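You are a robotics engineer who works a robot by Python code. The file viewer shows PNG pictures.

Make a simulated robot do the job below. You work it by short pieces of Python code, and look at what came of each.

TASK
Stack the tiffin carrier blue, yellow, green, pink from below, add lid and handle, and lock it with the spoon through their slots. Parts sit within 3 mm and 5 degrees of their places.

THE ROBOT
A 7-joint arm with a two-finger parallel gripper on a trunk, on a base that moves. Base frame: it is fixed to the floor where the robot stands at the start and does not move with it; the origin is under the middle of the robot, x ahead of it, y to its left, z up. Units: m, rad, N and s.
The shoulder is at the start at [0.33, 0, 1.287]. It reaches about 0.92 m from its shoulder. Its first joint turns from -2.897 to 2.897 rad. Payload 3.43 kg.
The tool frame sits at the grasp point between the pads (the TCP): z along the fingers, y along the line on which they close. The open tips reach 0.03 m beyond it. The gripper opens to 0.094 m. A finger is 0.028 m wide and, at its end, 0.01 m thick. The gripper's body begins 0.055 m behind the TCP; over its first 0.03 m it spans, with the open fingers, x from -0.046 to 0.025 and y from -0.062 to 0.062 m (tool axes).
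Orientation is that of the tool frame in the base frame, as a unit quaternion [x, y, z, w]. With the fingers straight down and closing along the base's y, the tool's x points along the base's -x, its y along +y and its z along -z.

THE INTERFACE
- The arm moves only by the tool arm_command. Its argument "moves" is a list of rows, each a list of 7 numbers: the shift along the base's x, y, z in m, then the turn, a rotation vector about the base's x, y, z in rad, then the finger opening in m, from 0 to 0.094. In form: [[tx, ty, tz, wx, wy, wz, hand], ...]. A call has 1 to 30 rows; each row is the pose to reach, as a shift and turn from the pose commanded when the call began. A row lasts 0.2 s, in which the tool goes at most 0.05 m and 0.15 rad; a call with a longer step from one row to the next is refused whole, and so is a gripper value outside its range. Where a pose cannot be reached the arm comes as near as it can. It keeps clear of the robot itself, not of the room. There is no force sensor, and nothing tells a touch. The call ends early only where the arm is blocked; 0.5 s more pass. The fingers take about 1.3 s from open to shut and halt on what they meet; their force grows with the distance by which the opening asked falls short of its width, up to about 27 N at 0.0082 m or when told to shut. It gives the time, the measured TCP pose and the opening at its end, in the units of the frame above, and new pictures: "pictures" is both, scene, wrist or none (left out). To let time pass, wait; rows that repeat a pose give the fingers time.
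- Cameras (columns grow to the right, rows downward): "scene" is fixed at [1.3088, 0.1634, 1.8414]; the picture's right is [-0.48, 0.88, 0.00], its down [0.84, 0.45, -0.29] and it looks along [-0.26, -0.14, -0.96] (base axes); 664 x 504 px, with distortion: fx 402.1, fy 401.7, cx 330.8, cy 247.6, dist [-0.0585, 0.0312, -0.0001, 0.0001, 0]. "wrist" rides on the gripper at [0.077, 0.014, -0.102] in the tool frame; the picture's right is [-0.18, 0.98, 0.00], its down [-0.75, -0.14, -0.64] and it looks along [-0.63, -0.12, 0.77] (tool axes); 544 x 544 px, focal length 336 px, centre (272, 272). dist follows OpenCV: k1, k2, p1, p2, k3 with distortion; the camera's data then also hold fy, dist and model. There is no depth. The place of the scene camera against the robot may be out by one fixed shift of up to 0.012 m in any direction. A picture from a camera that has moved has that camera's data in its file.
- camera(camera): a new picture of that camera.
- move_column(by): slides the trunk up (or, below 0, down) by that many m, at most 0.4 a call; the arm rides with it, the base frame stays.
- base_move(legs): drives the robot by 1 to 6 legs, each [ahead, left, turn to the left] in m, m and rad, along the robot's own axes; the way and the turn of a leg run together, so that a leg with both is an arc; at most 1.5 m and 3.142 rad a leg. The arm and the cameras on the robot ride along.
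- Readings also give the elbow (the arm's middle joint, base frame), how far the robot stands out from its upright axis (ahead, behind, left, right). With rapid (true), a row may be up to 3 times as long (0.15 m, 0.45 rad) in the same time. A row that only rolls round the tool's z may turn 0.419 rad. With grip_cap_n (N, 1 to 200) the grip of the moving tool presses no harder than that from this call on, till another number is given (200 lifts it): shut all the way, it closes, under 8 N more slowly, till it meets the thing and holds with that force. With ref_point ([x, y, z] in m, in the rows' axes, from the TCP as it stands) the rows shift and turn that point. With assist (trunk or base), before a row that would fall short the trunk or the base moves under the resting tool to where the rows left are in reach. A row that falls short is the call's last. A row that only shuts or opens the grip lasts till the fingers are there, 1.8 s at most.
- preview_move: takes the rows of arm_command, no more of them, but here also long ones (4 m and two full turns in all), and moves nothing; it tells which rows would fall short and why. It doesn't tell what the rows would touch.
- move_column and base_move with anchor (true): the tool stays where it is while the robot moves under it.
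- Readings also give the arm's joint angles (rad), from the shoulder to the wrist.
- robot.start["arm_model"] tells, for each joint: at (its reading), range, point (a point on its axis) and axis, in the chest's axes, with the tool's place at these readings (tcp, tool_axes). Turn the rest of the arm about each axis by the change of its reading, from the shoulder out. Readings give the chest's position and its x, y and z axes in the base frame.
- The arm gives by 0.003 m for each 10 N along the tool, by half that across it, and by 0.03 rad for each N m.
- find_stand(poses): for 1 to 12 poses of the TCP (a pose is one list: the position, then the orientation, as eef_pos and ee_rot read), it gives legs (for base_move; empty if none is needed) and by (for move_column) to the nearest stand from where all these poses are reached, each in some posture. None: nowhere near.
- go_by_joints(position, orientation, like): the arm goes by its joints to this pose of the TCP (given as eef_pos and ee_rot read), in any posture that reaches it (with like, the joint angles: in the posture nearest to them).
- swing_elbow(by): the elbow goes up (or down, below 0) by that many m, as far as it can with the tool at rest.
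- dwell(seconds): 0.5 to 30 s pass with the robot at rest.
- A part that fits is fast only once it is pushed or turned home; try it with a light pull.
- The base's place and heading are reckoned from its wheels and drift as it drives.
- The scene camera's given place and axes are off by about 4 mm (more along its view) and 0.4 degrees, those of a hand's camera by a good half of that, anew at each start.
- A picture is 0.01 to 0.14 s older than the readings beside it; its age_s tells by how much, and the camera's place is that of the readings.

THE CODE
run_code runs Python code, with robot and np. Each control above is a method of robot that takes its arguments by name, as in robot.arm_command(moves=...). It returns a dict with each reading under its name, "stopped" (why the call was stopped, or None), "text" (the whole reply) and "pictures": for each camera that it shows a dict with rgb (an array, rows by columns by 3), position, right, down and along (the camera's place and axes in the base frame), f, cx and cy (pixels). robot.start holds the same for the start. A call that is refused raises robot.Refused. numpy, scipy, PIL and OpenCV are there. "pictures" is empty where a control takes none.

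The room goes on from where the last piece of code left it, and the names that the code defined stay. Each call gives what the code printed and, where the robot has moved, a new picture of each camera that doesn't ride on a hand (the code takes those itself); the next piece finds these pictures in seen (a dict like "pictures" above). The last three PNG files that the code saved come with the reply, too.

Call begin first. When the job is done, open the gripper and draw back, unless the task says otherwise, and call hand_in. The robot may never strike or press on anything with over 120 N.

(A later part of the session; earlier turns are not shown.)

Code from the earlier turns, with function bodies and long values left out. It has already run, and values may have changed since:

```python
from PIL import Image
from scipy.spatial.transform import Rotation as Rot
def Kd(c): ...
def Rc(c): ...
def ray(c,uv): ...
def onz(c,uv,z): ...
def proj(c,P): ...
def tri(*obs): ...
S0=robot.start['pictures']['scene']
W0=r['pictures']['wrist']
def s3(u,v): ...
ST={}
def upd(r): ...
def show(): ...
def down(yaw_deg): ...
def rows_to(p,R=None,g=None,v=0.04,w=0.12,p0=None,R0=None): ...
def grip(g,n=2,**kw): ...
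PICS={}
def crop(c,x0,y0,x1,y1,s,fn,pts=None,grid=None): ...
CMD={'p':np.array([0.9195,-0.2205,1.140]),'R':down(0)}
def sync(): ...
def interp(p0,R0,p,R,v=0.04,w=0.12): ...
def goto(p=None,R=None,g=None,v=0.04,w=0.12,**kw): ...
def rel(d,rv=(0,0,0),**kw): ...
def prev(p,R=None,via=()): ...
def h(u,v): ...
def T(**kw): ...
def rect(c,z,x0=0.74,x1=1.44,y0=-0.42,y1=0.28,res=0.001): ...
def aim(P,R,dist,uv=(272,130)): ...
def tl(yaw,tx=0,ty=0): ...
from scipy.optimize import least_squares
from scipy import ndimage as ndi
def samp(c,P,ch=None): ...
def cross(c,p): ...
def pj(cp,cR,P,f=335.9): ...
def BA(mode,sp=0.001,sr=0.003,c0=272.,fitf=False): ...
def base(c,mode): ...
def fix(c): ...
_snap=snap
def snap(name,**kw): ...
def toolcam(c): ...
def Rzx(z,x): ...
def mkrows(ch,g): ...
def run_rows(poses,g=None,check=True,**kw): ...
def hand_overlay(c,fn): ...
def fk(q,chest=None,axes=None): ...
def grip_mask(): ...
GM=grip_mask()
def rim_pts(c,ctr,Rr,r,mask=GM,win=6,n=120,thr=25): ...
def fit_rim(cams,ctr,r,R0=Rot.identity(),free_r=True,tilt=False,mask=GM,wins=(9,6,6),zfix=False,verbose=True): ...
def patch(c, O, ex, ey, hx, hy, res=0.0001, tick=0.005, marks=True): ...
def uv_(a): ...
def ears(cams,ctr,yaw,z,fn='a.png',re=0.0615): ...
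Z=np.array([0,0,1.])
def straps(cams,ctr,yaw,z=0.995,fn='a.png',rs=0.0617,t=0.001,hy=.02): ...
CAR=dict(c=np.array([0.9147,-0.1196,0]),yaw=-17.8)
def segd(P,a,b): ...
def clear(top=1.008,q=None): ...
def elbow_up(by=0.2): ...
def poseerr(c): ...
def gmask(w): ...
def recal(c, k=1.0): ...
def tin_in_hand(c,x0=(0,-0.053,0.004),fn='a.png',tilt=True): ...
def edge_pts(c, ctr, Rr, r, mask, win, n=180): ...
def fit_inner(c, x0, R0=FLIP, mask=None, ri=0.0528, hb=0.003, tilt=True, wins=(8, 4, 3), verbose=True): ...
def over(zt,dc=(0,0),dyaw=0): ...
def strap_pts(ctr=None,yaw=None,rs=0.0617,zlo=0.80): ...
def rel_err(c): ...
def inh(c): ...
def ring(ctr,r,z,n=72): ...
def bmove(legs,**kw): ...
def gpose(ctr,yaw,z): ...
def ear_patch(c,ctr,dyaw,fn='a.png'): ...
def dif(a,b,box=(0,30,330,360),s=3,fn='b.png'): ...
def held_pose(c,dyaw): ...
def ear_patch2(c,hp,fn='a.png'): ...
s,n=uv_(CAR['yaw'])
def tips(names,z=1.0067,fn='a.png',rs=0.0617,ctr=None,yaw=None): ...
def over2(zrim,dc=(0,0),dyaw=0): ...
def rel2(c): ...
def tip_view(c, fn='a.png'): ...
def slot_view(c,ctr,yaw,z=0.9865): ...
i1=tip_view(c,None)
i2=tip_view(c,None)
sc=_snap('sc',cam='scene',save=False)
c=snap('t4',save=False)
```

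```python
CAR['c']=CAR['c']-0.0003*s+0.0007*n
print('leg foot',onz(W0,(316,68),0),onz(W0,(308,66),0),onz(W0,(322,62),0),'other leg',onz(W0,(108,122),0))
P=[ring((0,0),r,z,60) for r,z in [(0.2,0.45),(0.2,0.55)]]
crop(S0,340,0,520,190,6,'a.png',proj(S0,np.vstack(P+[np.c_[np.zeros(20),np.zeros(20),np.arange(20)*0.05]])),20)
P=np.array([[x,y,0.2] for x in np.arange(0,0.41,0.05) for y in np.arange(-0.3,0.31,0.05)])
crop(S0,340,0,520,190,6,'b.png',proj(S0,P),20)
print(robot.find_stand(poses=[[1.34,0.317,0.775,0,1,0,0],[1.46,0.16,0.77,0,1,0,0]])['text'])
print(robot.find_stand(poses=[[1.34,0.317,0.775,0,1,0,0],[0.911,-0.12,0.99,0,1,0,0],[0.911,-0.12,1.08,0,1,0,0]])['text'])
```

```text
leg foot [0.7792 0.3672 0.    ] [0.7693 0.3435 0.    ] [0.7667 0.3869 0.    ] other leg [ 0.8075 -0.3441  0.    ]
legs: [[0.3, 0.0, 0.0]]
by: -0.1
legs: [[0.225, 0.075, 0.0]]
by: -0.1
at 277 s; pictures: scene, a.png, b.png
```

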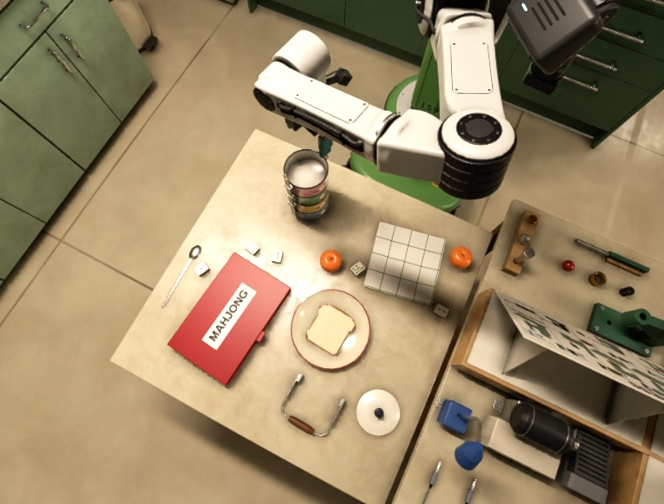

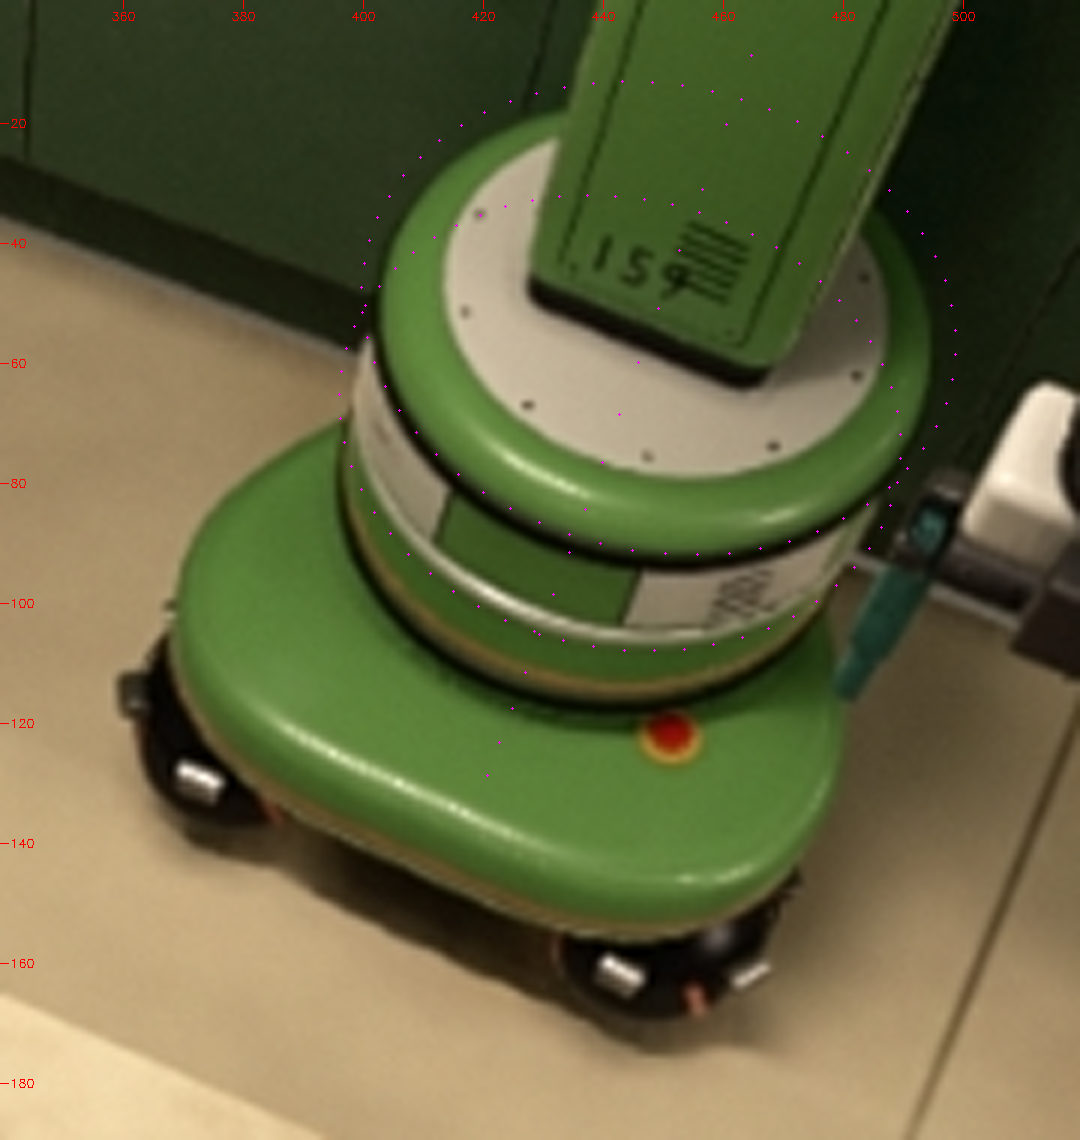

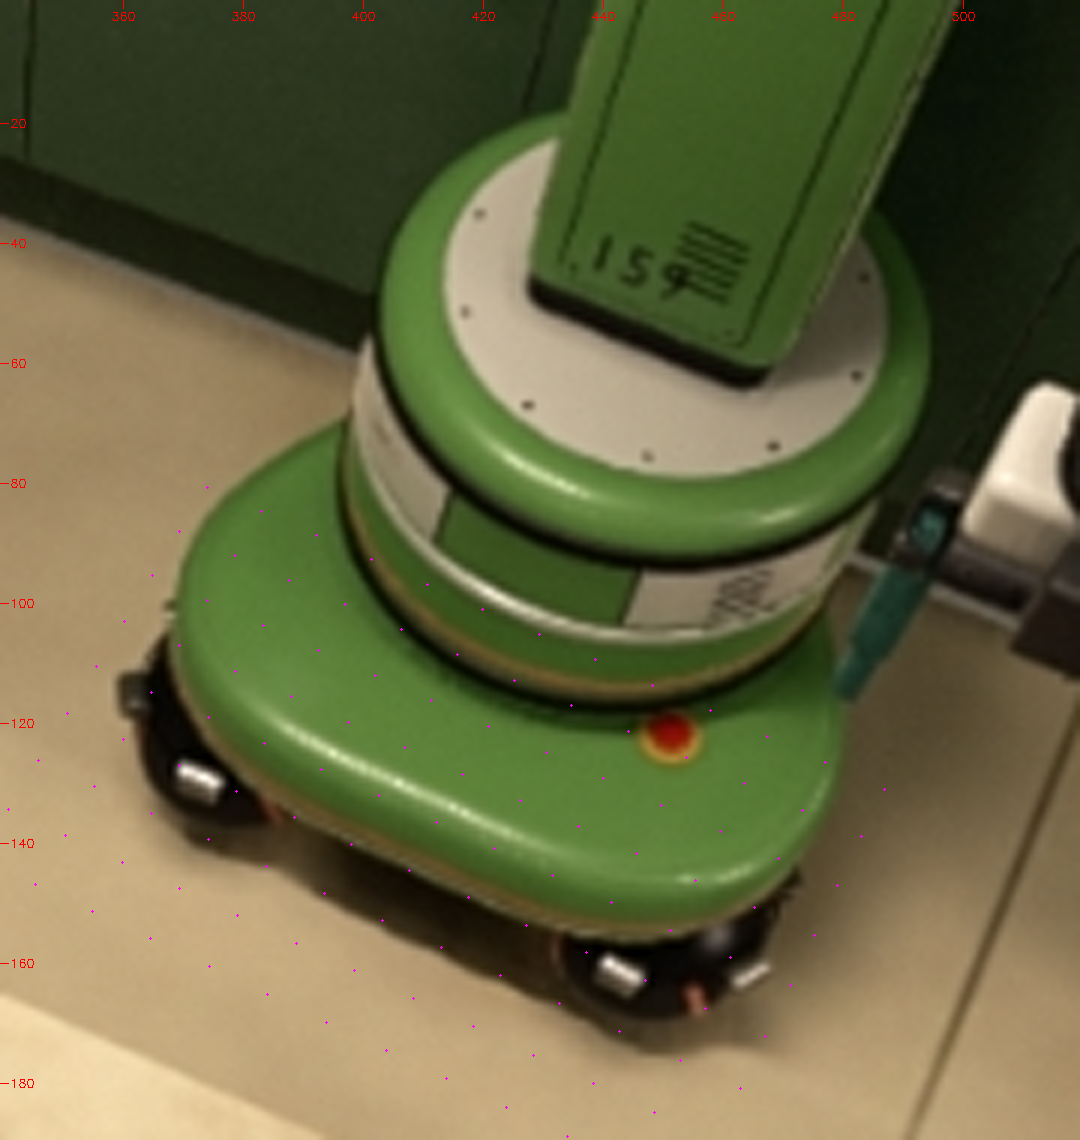

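```python
goto([0.98,0.02,1.12],down(0));show()
bmove([[0.05,-0.045,0.018],[0.165,0,0]])
c=snap('l0');poseerr(c)
goto([1.28,0.20,1.10],down(45));c=snap('l1');poseerr(c);recal(c,0.6);show()
```

```text
t 278.9 p [0.9807 0.0197 1.1191] q [ 0.002  1.     0.001 -0.001] w 0.0935 
 j [-0.939, 1.44, 1.353, 2.133, -1.578, -1.826, -1.196] elbow [0.8908, 0.3242, 1.2419] base [0.3055, 0.0578, -0.018] chest [0.6375, 0.0545, 1.2814]
t 282.1 p [ 1.1975 -0.0164  1.1197] q [-0.004  1.     0.    -0.001] w 0.0935 
 j [-0.937, 1.442, 1.353, 2.135, -1.578, -1.826, -1.197] elbow [1.1035, 0.2898, 1.2434] base [0.5248, 0.0135, -0.002] chest [0.855, 0.0143, 1.2803]
[0.782, 0.45, 0.351, 0.325]
true-cmd [-0.0001  0.001  -0.0006] [-0.     -0.0008  0.0018]
true-cmd [-0.0018  0.0018 -0.0004] [0.0006 0.0006 0.0022]
t 285.7 p [1.2781 0.2029 1.1   ] q [-0.3829  0.9238  0.001   0.    ] w 0.0935 
 j [-1.281, 1.405, 1.349, 1.726, -1.438, -1.813, -1.201] elbow [0.9943, 0.3555, 1.2344] base [0.5246, 0.0134, -0.002] chest [0.8543, 0.0127, 1.2848]
at 286 s; pictures: scene, l0.png, l1.png
```

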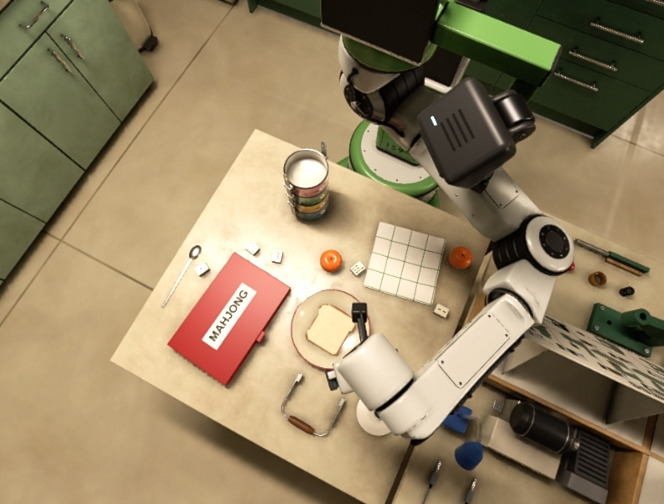

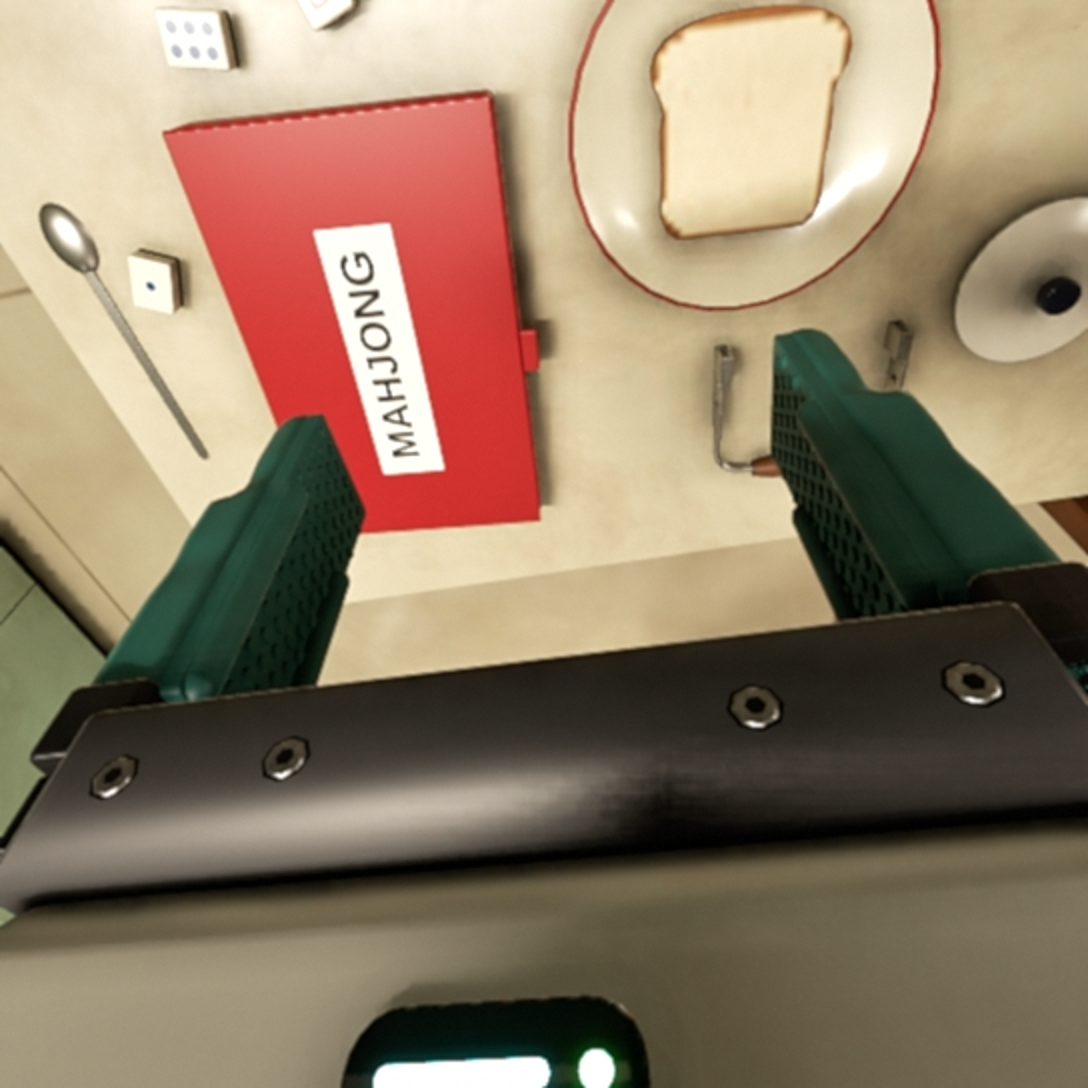

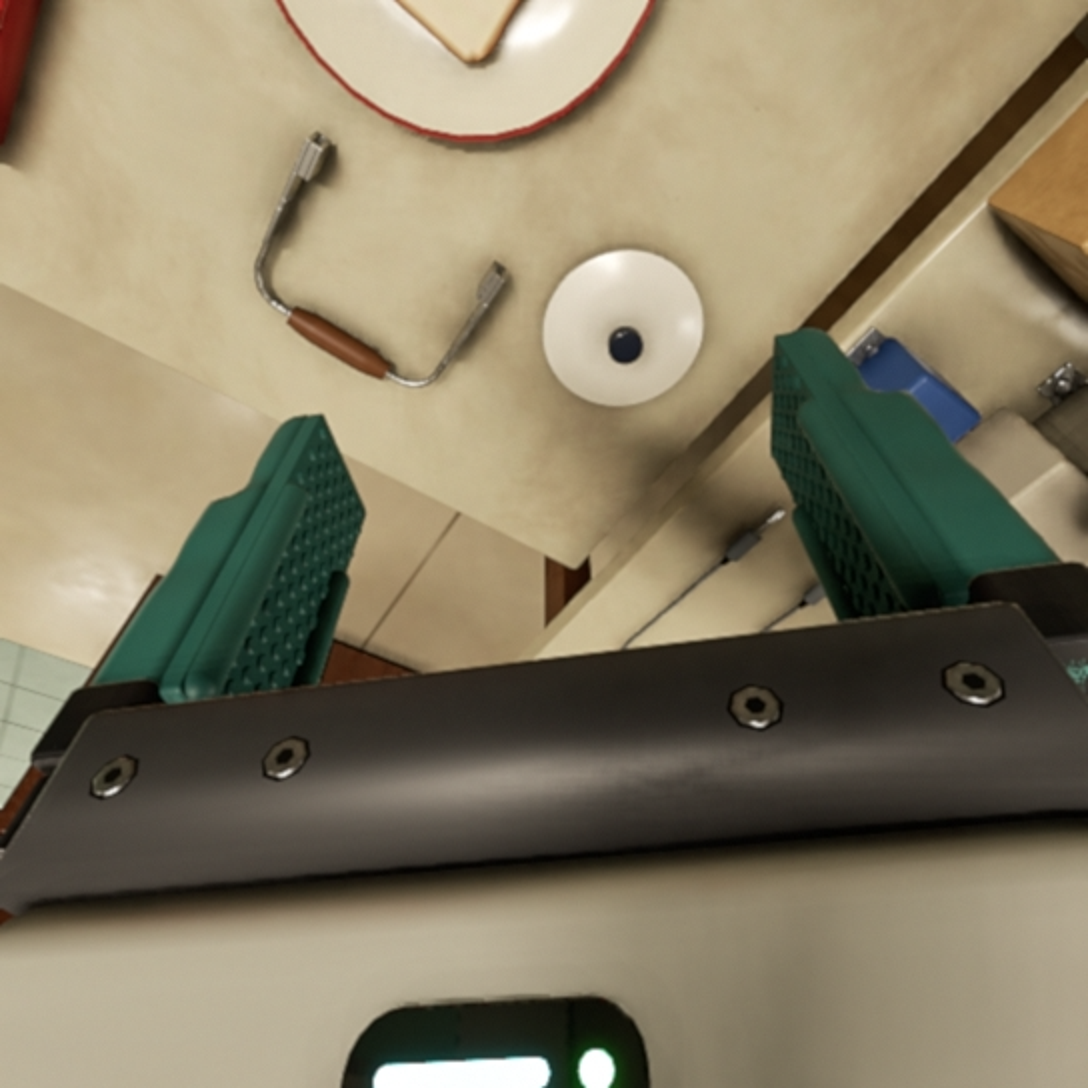

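```python
goto([1.30,0.24,1.12],down(90));c=snap('l2');poseerr(c)
goto([1.26,0.22,1.12],down(120));c=snap('l3');poseerr(c);show()
crop(S0,420,270,664,504,5,'a.png',None,20);
```

```text
true-cmd [ 0.0023 -0.001   0.0002] [-0.0019 -0.0032 -0.0001]
true-cmd [ 0.0015 -0.0026 -0.0006] [0.0013 0.0003 0.0018]
t 290.2 p [1.2607 0.2171 1.1196] q [ 0.866 -0.5   -0.001 -0.001] w 0.0935 
 j [-1.326, 1.407, 1.293, 1.751, -1.454, -1.869, -2.482] elbow [0.9797, 0.3604, 1.2324] base [0.5246, 0.0134, -0.002] chest [0.8543, 0.0152, 1.284]
at 290 s; pictures: scene, l2.png, l3.png, a.png
```

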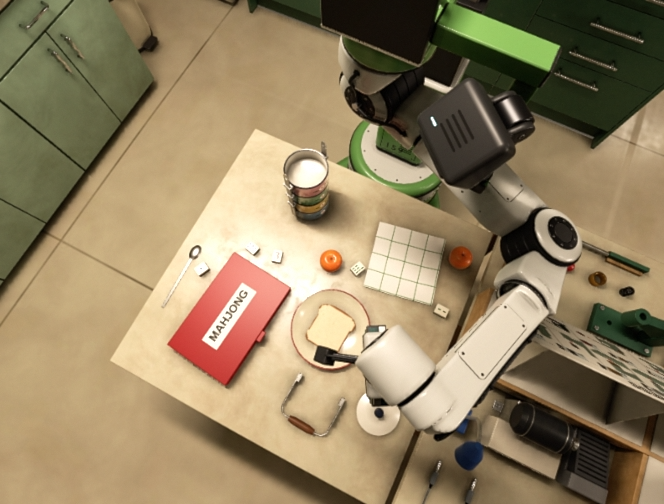

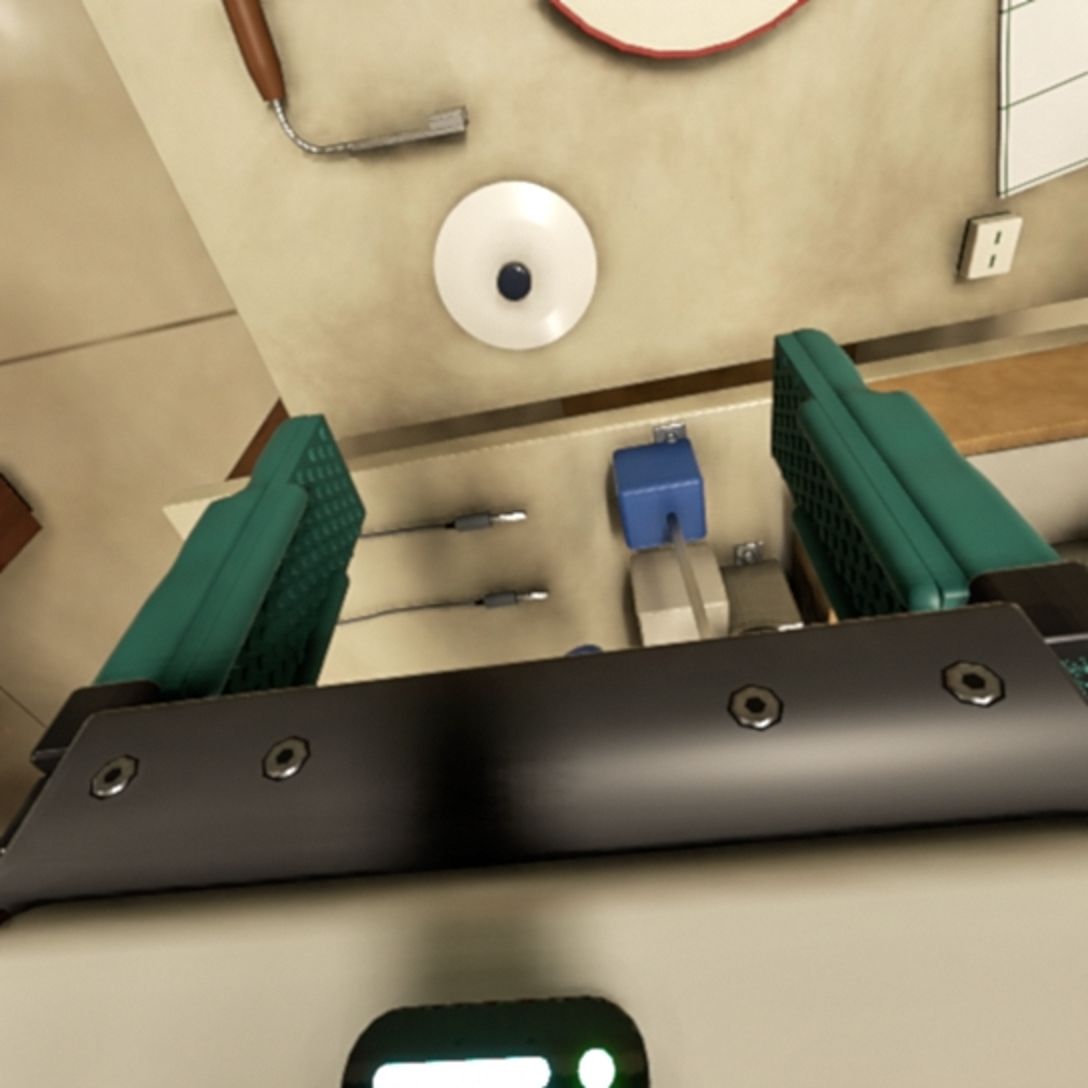

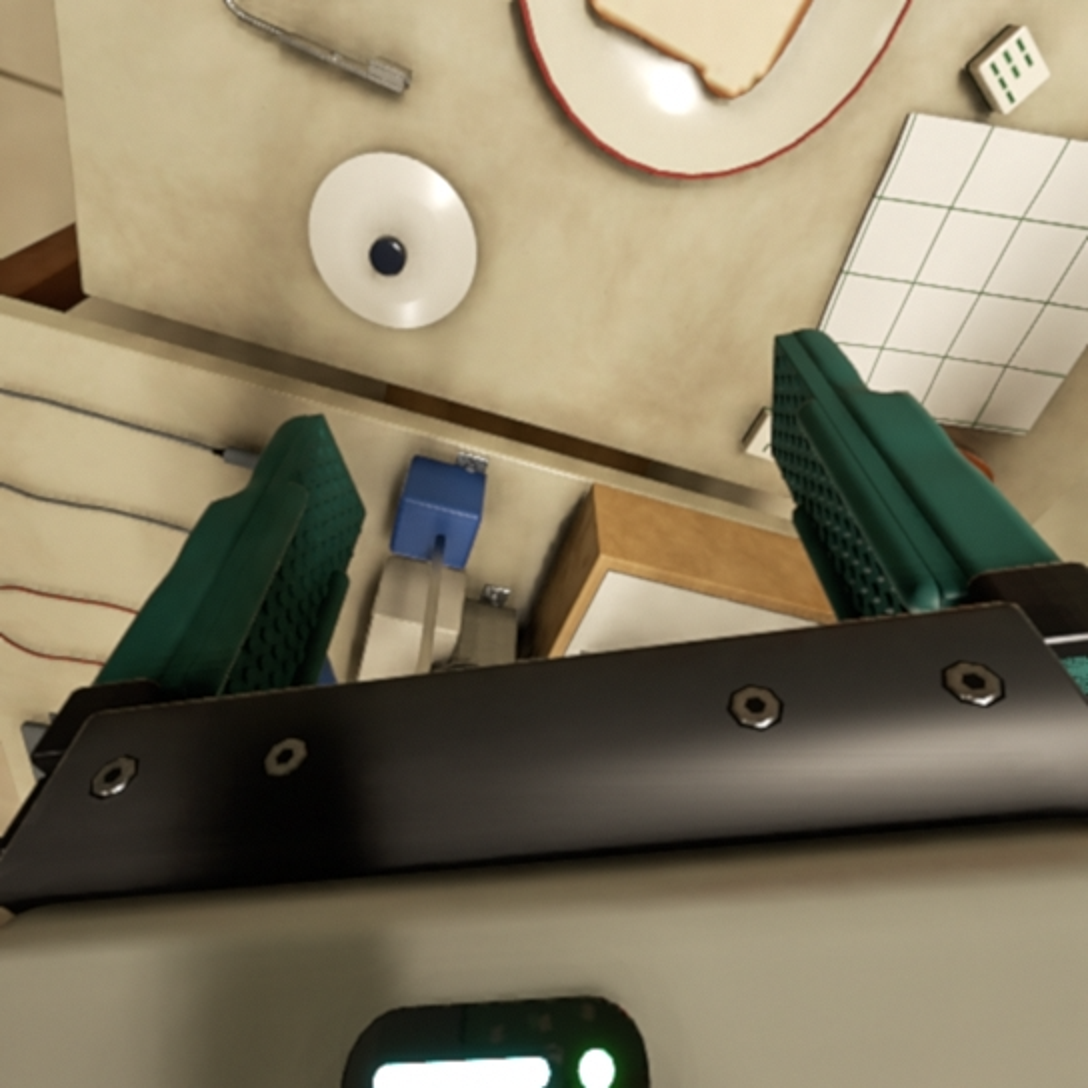

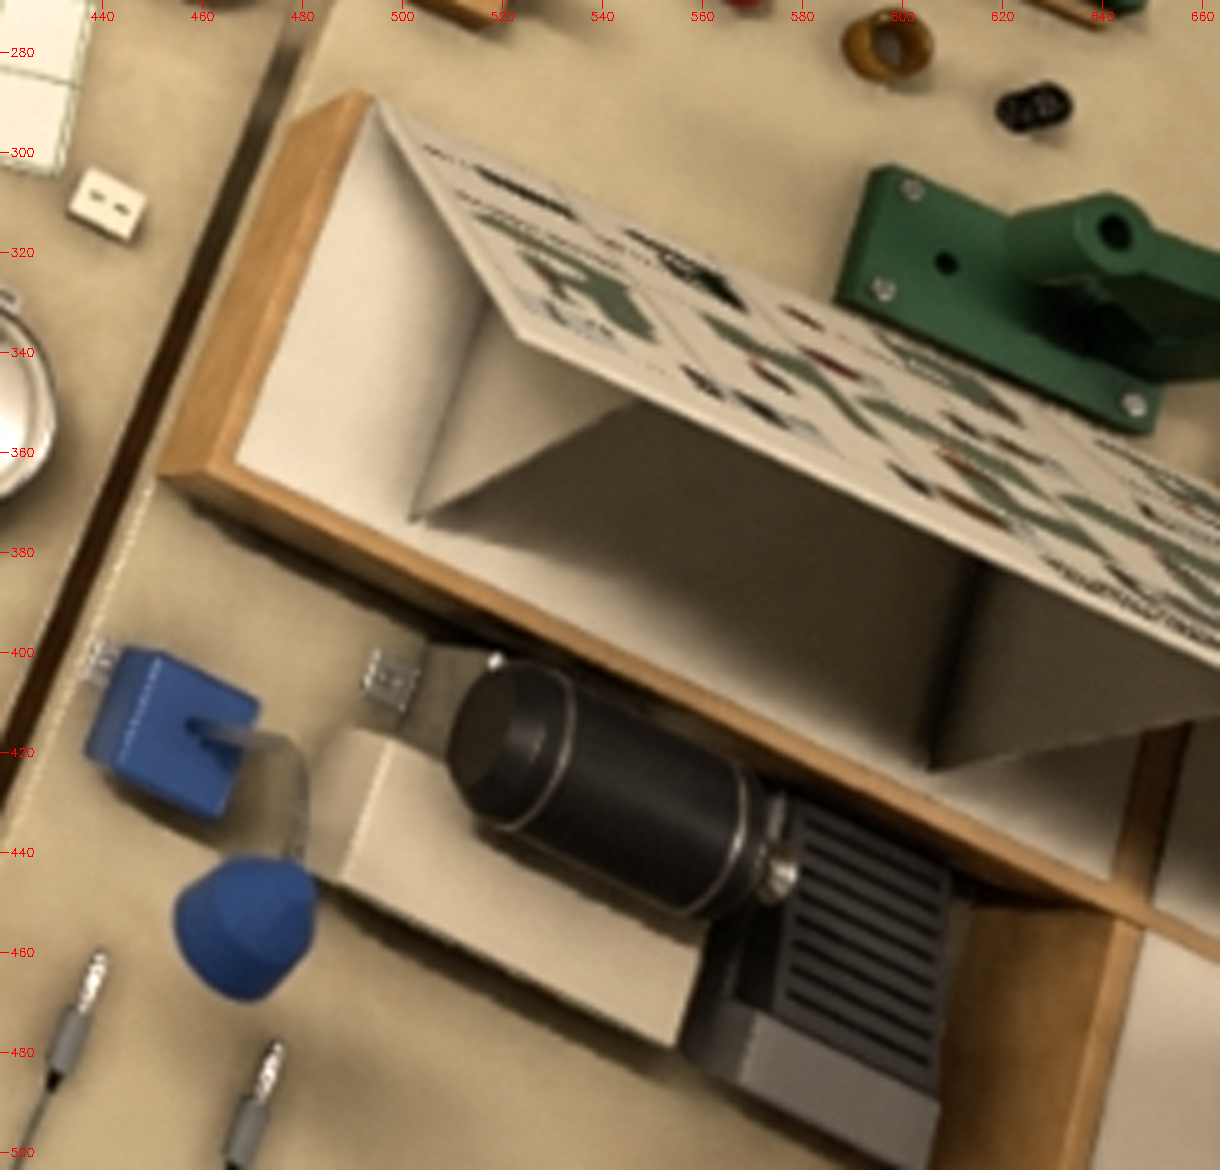

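```python
print('lamp head edge',tri((S0,(458,462)),(PICS['l2'],h(585,647))))
print('lamp stem foot',tri((S0,(458,415)),(PICS['l2'],h(672,517)),(PICS['l3'],h(441,538))))
print('frame corner',tri((S0,(460,365)),(PICS['l3'],h(602,557))))
for z in (0.9,0.95,1.0,1.05): print(z,'card top corner',onz(S0,(524,337),z),'lamp top',onz(S0,(477,447),z))
print('card foot',onz(S0,(493,289),0.83))
def blob(c,uv,r=18,thr=70):
    u,v=int(uv[0]),int(uv[1]);g=c['rgb'][v-r:v+r,u-r:u+r,0].astype(float)
    w=np.clip((thr+40-g)/60,0,1);Y,X=np.mgrid[v-r:v+r,u-r:u+r]
    return (w*X).sum()/w.sum(),(w*Y).sum()/w.sum()
KN=tri(*[(PICS[k],blob(PICS[k],h(*uv))) for k,uv in dict(l1=(625,344),l2=(514,281),l3=(387,256)).items()]);print(KN)
goto([1.33,0.29,0.98],down(60));clear()
```

```text
lamp head edge (array([1.3344, 0.4805, 0.9385]), [array([ 2.6, -4.8]), array([-8.6,  0.5])])
lamp stem foot (array([1.2543, 0.4777, 0.8255]), [array([ 0.2, -0.6]), array([-0.8, -0.3]), array([-0.5,  0.3])])
frame corner (array([1.151 , 0.4234, 0.8663]), [array([-0. , -1.6]), array([-2.6,  0.1])])
0.9 card top corner [1.0316 0.5239 0.9   ] lamp top [1.3003 0.5174 0.9   ]
0.95 card top corner [1.0464 0.5047 0.95  ] lamp top [1.3007 0.4986 0.95  ]
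1.0 card top corner [1.0611 0.4856 1.    ] lamp top [1.3012 0.4798 1.    ]
1.05 card top corner [1.0758 0.4664 1.05  ] lamp top [1.3016 0.461  1.05  ]
card foot [0.9343 0.4357 0.83  ]
(array([1.3381, 0.3077, 0.7705]), [array([-0. , -0.1]), array([-0.1, -0.4]), array([-0.2,  0.5])])
clear {'upper': 0.237, 'fore': 0.439, 'hp': 0.481, 'hm': 0.533, 'fp': 0.474, 'fm': 0.505} elbow [1.0053 0.3419 1.1985] a6 [-0.0825 -0.9966 -0.0017] j [-1.246, 1.33, 1.527, 1.33, -1.325, -1.557, -1.133]
at 293 s; pictures: scene
```

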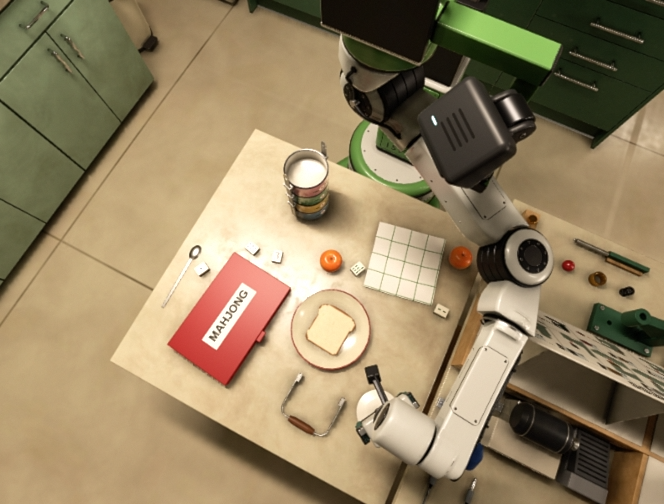

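```python
OBS=np.vstack([np.linspace([0.934,0.436,0.86],[1.10,0.436,1.13],20),np.linspace([1.10,0.436,1.13],[1.10,0.8,1.13],20),
  [np.array([1.325,0.48,0.975])+0.045*np.array(v)/np.linalg.norm(v) for v in [(a,b,c_) for a in (-1,0,1) for b in (-1,0,1) for c_ in (-1,0,1) if (a,b,c_)!=(0,0,0)]]])
def clear2(P=OBS):
    pts,axs,tcp,Rt=fk(ST['r']['joint angles']);w=pts[5];a6=axs[5];hx=w-0.07*a6
    f=pts[4]-0.05*a6
    d=dict(upper=segd(P,pts[1],pts[3])-.065,fore=min(segd(P,pts[3],f),segd(P,f,hx))-.05,hm=segd(P,w,hx)-.045,hand=segd(P,w,tcp)-.07)
    print('clear2',{k:round(float(v),3) for k,v in d.items()},'elbow',pts[3],'j',ST['r']['joint angles'])
clear2()
elbow_up(0.2);clear2()
LID=KN[0].copy()
goto([1.335,0.30,0.92],down(0));clear2();elbow_up(0.1);clear2()
c=snap('l4');poseerr(c)
```

```text
clear2 {'upper': 0.085, 'fore': 0.013, 'hm': 0.155, 'hand': 0.078} elbow [1.0053 0.3419 1.1985] j [-1.246, 1.33, 1.527, 1.33, -1.325, -1.557, -1.133]
swing: err [-0.0001 -0.0005 -0.0023] [ 0.0027 -0.0007  0.0045]
clear2 {'upper': 0.095, 'fore': 0.034, 'hm': 0.155, 'hand': 0.076} elbow [1.0082 0.3483 1.2273] j [-1.243, 1.426, 1.656, 1.328, -1.445, -1.454, -1.154]
clear2 {'upper': 0.081, 'fore': 0.004, 'hm': 0.098, 'hand': 0.067} elbow [1.0192 0.3395 1.2044] j [-1.208, 1.386, 1.751, 1.218, -1.456, -1.342, -0.04]
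swing: err [ 0.0014 -0.001   0.0001] [0. 0. 0.]
clear2 {'upper': 0.087, 'fore': 0.017, 'hm': 0.098, 'hand': 0.066} elbow [1.0233 0.3412 1.2214] j [-1.194, 1.44, 1.836, 1.216, -1.538, -1.279, -0.047]
true-cmd [ 0.0013 -0.0007 -0.0003] [-0.0014  0.0011  0.0006]
at 297 s; pictures: scene, l4.png
```

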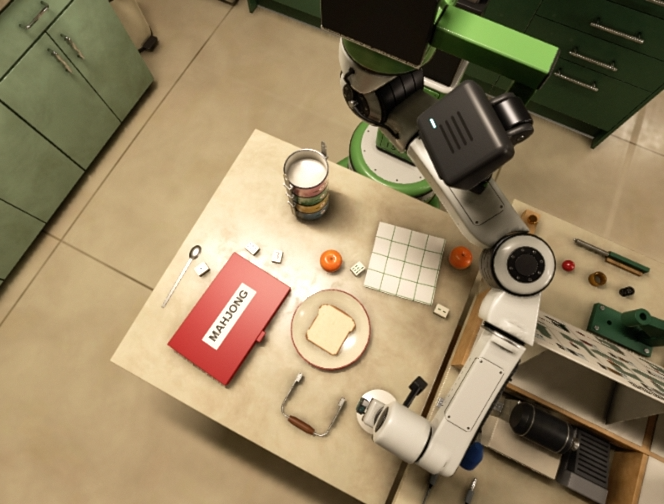

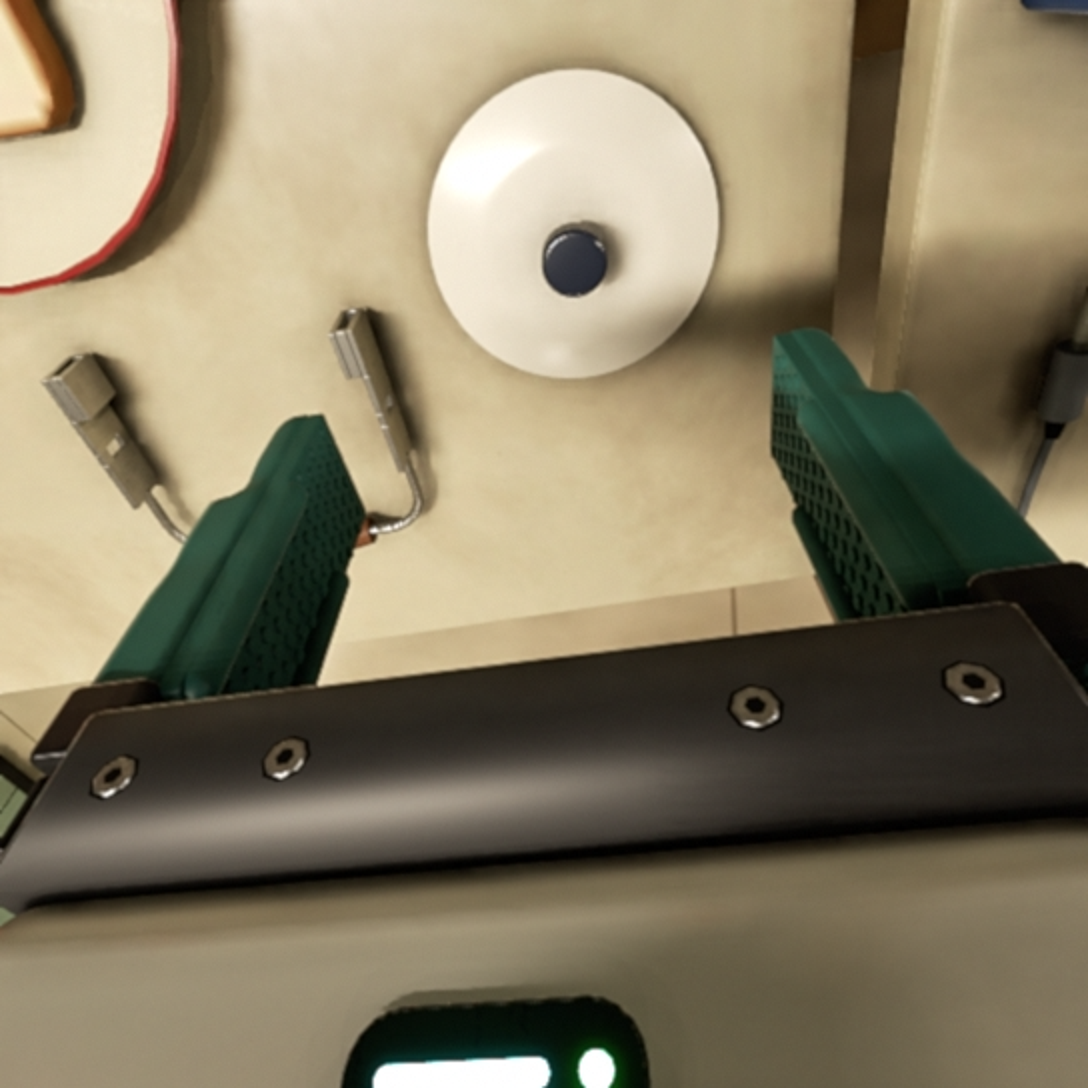

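```python
goto([1.335,0.24,0.97]);clear2()
r=upd(robot.move_column(by=0.085,anchor=True));print(r['text']);clear2()
r=upd(robot.swing_elbow(by=0.15));print(r['text']);clear2()
def circ_edge(c,ctr,r,mask,win,sign=-1,n=120,ch=2,thr=3):
    th=np.linspace(0,2*np.pi,n,endpoint=False);U=np.c_[np.cos(th),np.sin(th),0*th]
    uv=proj(c,ctr+U*r);uv2=proj(c,ctr+Rot.from_rotvec([0,0,.01]).apply(U)*r);uo=proj(c,ctr+U*(r+.001))
    tg=uv2-uv;nr=np.c_[tg[:,1],-tg[:,0]];nr/=np.linalg.norm(nr,axis=1)[:,None];nr*=np.sign(((uo-uv)*nr).sum(1))[:,None]
    im=ndi.gaussian_filter(c['rgb'][...,ch].astype(np.float32),.6);s_=np.arange(-win,win+.01,.1);out=[]
    for k in range(n):
        P=uv[k]+s_[:,None]*nr[k]
        if P.min()<0 or P.max()>543: continue
        if mask is not None and mask[P[:,1].astype(int),P[:,0].astype(int)].any(): continue
        pr=ndi.map_coordinates(im,[P[:,1],P[:,0]],order=1);g=ndi.gaussian_filter1d(pr,5,order=1)*10*sign;j=g.argmax()
        if g[j]<thr or j<5 or j>len(s_)-6: continue
        out.append((th[k],*(uv[k]+nr[k]*s_[j]),*nr[k]))
    return np.array(out).reshape(-1,5)
def fit_circ(cams,x0,mask=GM,wins=(8,4,3),sign=-1,fixr=False,fixz=False,tilt=False,ch=2):
    x=np.r_[np.array(x0,float),0,0]
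    for win in wins:
        E=[circ_edge(c,x[:3],x[3],mask,win,sign,ch=ch) for c in cams]
        def res(x):
            Rr=Rot.from_rotvec([x[4],x[5],0])
            o=[((proj(c,x[:3]+Rr.apply(np.c_[np.cos(e[:,0]),np.sin(e[:,0]),0*e[:,0]]*x[3]))-e[:,1:3])*e[:,3:5]).sum(1) for c,e in zip(cams,E) if len(e)]
            return np.r_[np.concatenate(o),(x[3]-x0[3])*1e6*fixr,(x[2]-x0[2])*1e6*fixz,x[4:]*(1 if tilt else 1e5)]
        s_=least_squares(res,x,loss='soft_l1',f_scale=.3,x_scale=[.001]*4+[.01]*2);x=s_.x
    print('circ',x,[len(e) for e in E],'mad',round(np.median(abs(s_.fun)),3));return x
xl=fit_circ([PICS[k] for k in ['l1','l2','l3','l4']],[1.338,0.3077,0.748,0.055])
xk=fit_circ([PICS[k] for k in ['l1','l2','l3','l4']],[1.338,0.3077,0.771,0.0105],sign=1,wins=(4,3))
crop('l4',200,20,380,200,6,'a.png',proj(PICS['l4'],np.vstack([ring(xl,xl[3],xl[2]),ring(xk,xk[3],xk[2],24)])));
```

```text
clear2 {'upper': 0.093, 'fore': 0.05, 'hm': 0.179, 'hand': 0.126} elbow [1.0264 0.3412 1.2322] j [-1.189, 1.454, 1.709, 1.408, -1.475, -1.415, -0.237]
clock: 299.8
eef_pos: [1.335, 0.2386, 0.9709]
ee_rot: [0.0, 1.0, 0.0, 0.001]
width: 0.0935
joint angles: [-1.161, 1.33, 1.78, 1.307, -1.386, -1.312, -0.197]
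elbow: [1.031, 0.3265, 1.267]
trunk travel left (down, up): [-0.562, 0.048]
robot x, y, heading: [0.5246, 0.0134, -0.002]
stands out: [0.867, 0.45, 0.385, 0.325]
chest position: [0.8542, 0.0137, 1.3645]
chest axes: [[1.0, -0.0021, -0.0002], [0.0021, 1.0, -0.0001], [0.0002, 0.0001, 1.0]]
clear2 {'upper': 0.124, 'fore': 0.073, 'hm': 0.178, 'hand': 0.127} elbow [1.0312 0.3272 1.2688] j [-1.161, 1.33, 1.78, 1.307, -1.386, -1.312, -0.197]
clock: 300.7
eef_pos: [1.335, 0.2392, 0.9731]
ee_rot: [0.0, 1.0, 0.001, 0.001]
width: 0.0935
joint angles: [-1.115, 1.456, 1.97, 1.299, -1.562, -1.157, -0.211]
elbow: [1.0485, 0.3297, 1.3104]
out of reach, approached as far as the arm can: row 1
trunk travel left (down, up): [-0.562, 0.048]
robot x, y, heading: [0.5246, 0.0134, -0.002]
stands out: [0.872, 0.45, 0.383, 0.325]
chest position: [0.8535, 0.0149, 1.3673]
chest axes: [[1.0, -0.002, -0.0002], [0.002, 1.0, -0.0001], [0.0002, 0.0001, 1.0]]
clear2 {'upper': 0.152, 'fore': 0.106, 'hm': 0.178, 'hand': 0.126} elbow [1.0465 0.3285 1.3106] j [-1.115, 1.456, 1.97, 1.299, -1.562, -1.157, -0.211]
circ [ 1.3386  0.3082  0.7485  0.0552  0.     -0.    ] [120, 120, 120, 120] mad 0.299
circ [ 1.3385  0.3081  0.7681  0.0123  0.     -0.    ] [120, 120, 120, 120] mad 0.508
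at 301 s; pictures: scene, a.png
```

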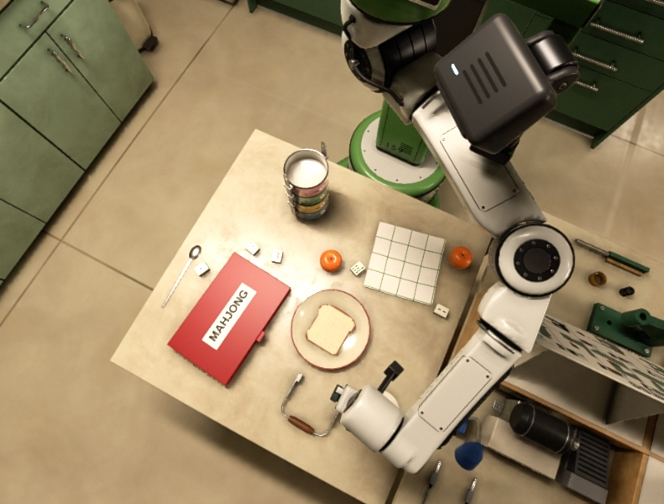

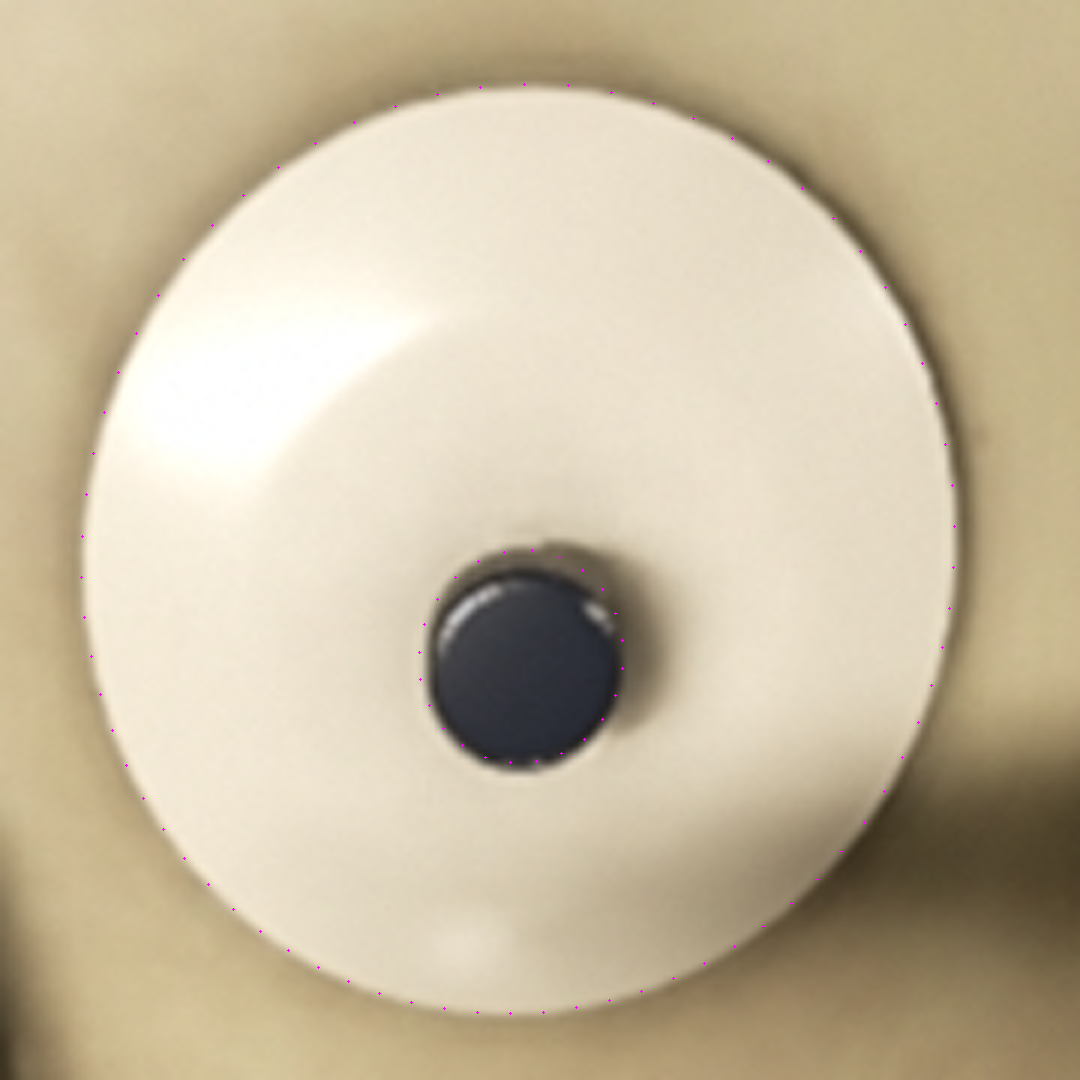

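```python
goto([1.34,0.19,0.90],down(90));clear2()
goto([1.34,0.19,0.84],down(90));clear2()
c=snap('l5');poseerr(c)
Pk=np.vstack([ring(xl,xl[3],xl[2]),ring(xl,0.011,0.774,24),[[xl[0],xl[1],z] for z in np.arange(0.75,0.781,0.005)]])
m=proj(c,[xl[0],xl[1],0.76])[0].astype(int)
crop(c,m[0]-90,m[1]-70,m[0]+90,m[1]+50,7,'a.png',proj(c,Pk));
```

```text
clear2 {'upper': 0.128, 'fore': 0.09, 'hm': 0.175, 'hand': 0.177} elbow [1.0692 0.2988 1.2623] j [-1.018, 1.332, 2.002, 1.234, -1.47, -1.094, -1.871]
clear2 {'upper': 0.12, 'fore': 0.077, 'hm': 0.15, 'hand': 0.177} elbow [1.0752 0.2788 1.2239] j [-0.974, 1.22, 2.021, 1.084, -1.438, -1.023, -1.803]
true-cmd [ 0.0006 -0.0016  0.0014] [0.0013 0.0014 0.0024]
at 305 s; pictures: scene, l5.png, a.png
```

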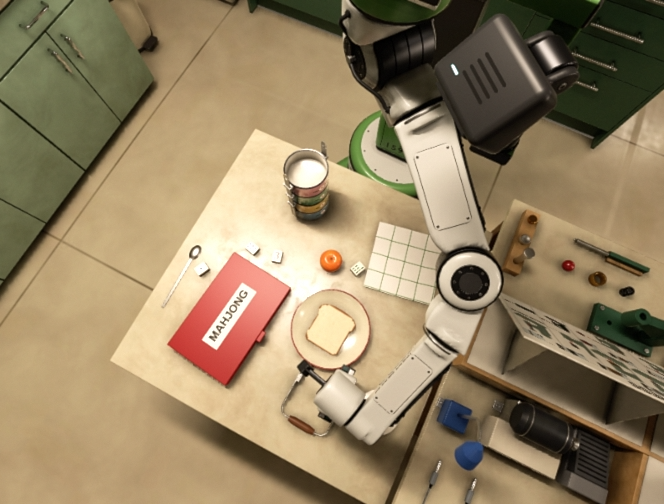

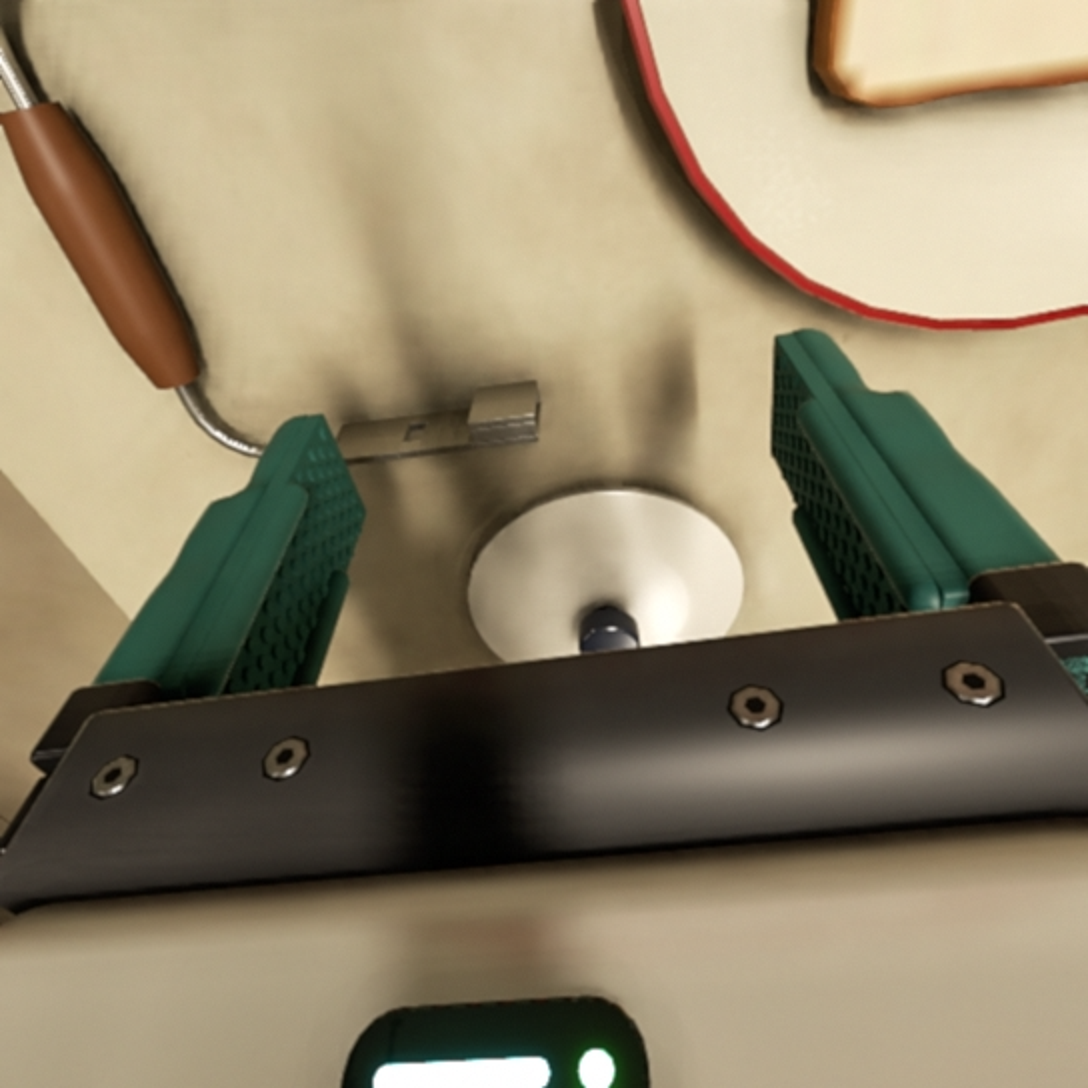

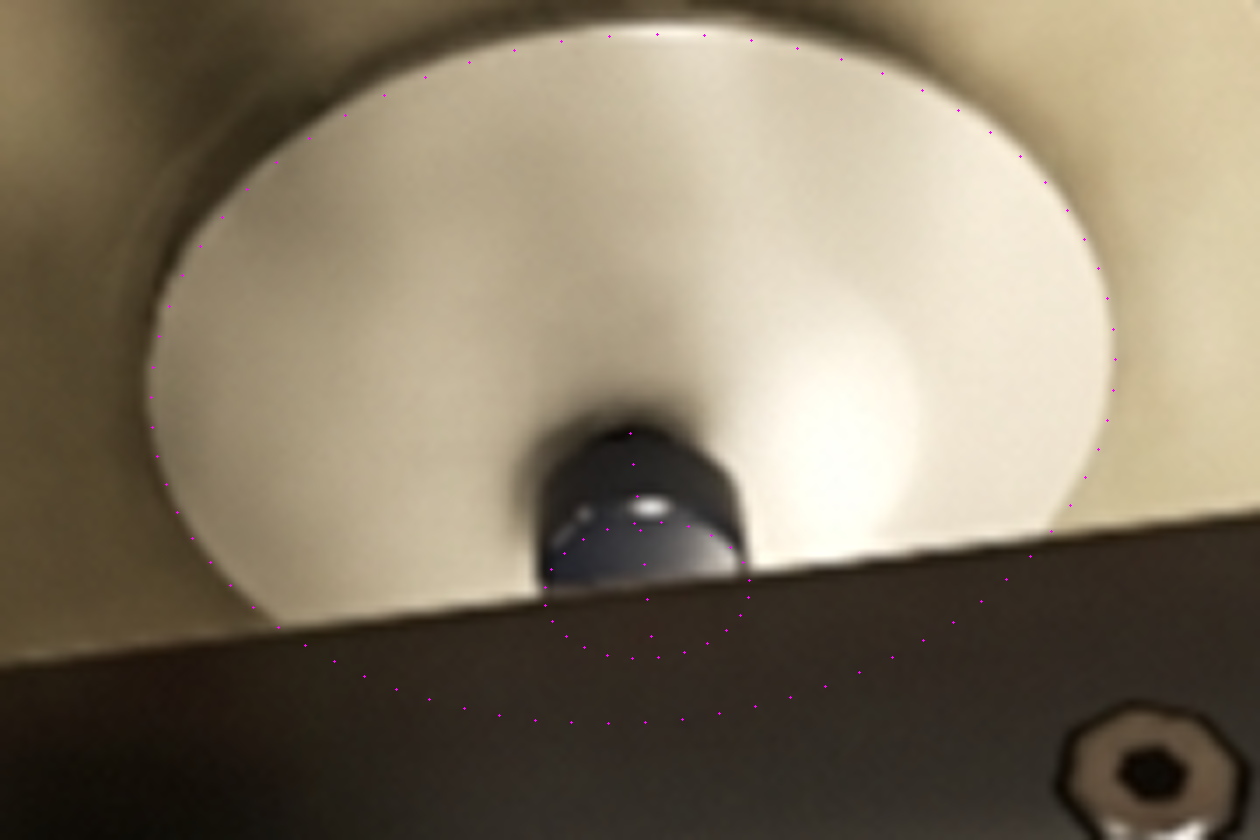

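```python
goto([1.34,0.22,0.90],down(30),g=0.05);clear2()
goto([xl[0],xl[1]-0.04,0.88],down(0));clear2()
elbow_up(0.1);clear2()
prev([xl[0],xl[1],0.789],down(0),via=[([xl[0],xl[1],0.84],down(0))])
goto([xl[0],xl[1],0.85],v=0.02);clear2()
elbow_up(0.1);clear2()
c=snap('l6');poseerr(c)
```

```text
clear2 {'upper': 0.128, 'fore': 0.078, 'hm': 0.148, 'hand': 0.147} elbow [1.0634 0.3057 1.2679] j [-1.044, 1.347, 2.026, 1.189, -1.517, -1.066, -0.737]
clear2 {'upper': 0.118, 'fore': 0.046, 'hm': 0.092, 'hand': 0.098} elbow [1.0558 0.3054 1.2508] j [-1.061, 1.292, 2.018, 1.025, -1.552, -1.052, -0.033]
swing: err [ 0.0014 -0.0022  0.0014] [-0.002  0.004  0.004]
clear2 {'upper': 0.173, 'fore': 0.088, 'hm': 0.093, 'hand': 0.1} elbow [1.1028 0.2863 1.3154] j [-0.894, 1.527, 2.534, 1.07, -2.129, -0.74, 0.047]
every row is in reach
clear2 {'upper': 0.132, 'fore': 0.037, 'hm': 0.042, 'hand': 0.058} elbow [1.0826 0.2916 1.2633] j [-0.958, 1.365, 2.367, 0.848, -1.997, -0.853, 0.182]
swing: err [ 0.0013 -0.0009  0.0014] [-0.002  0.004  0.004]
clear2 {'upper': 0.147, 'fore': 0.037, 'hm': 0.042, 'hand': 0.058} elbow [1.0954 0.2856 1.2794] j [-0.901, 1.426, 2.557, 0.876, -2.225, -0.761, 0.232]
true-cmd [ 0.001  -0.0011  0.0014] [-0.0024  0.0035  0.0035]
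at 313 s; pictures: scene, l6.png
```

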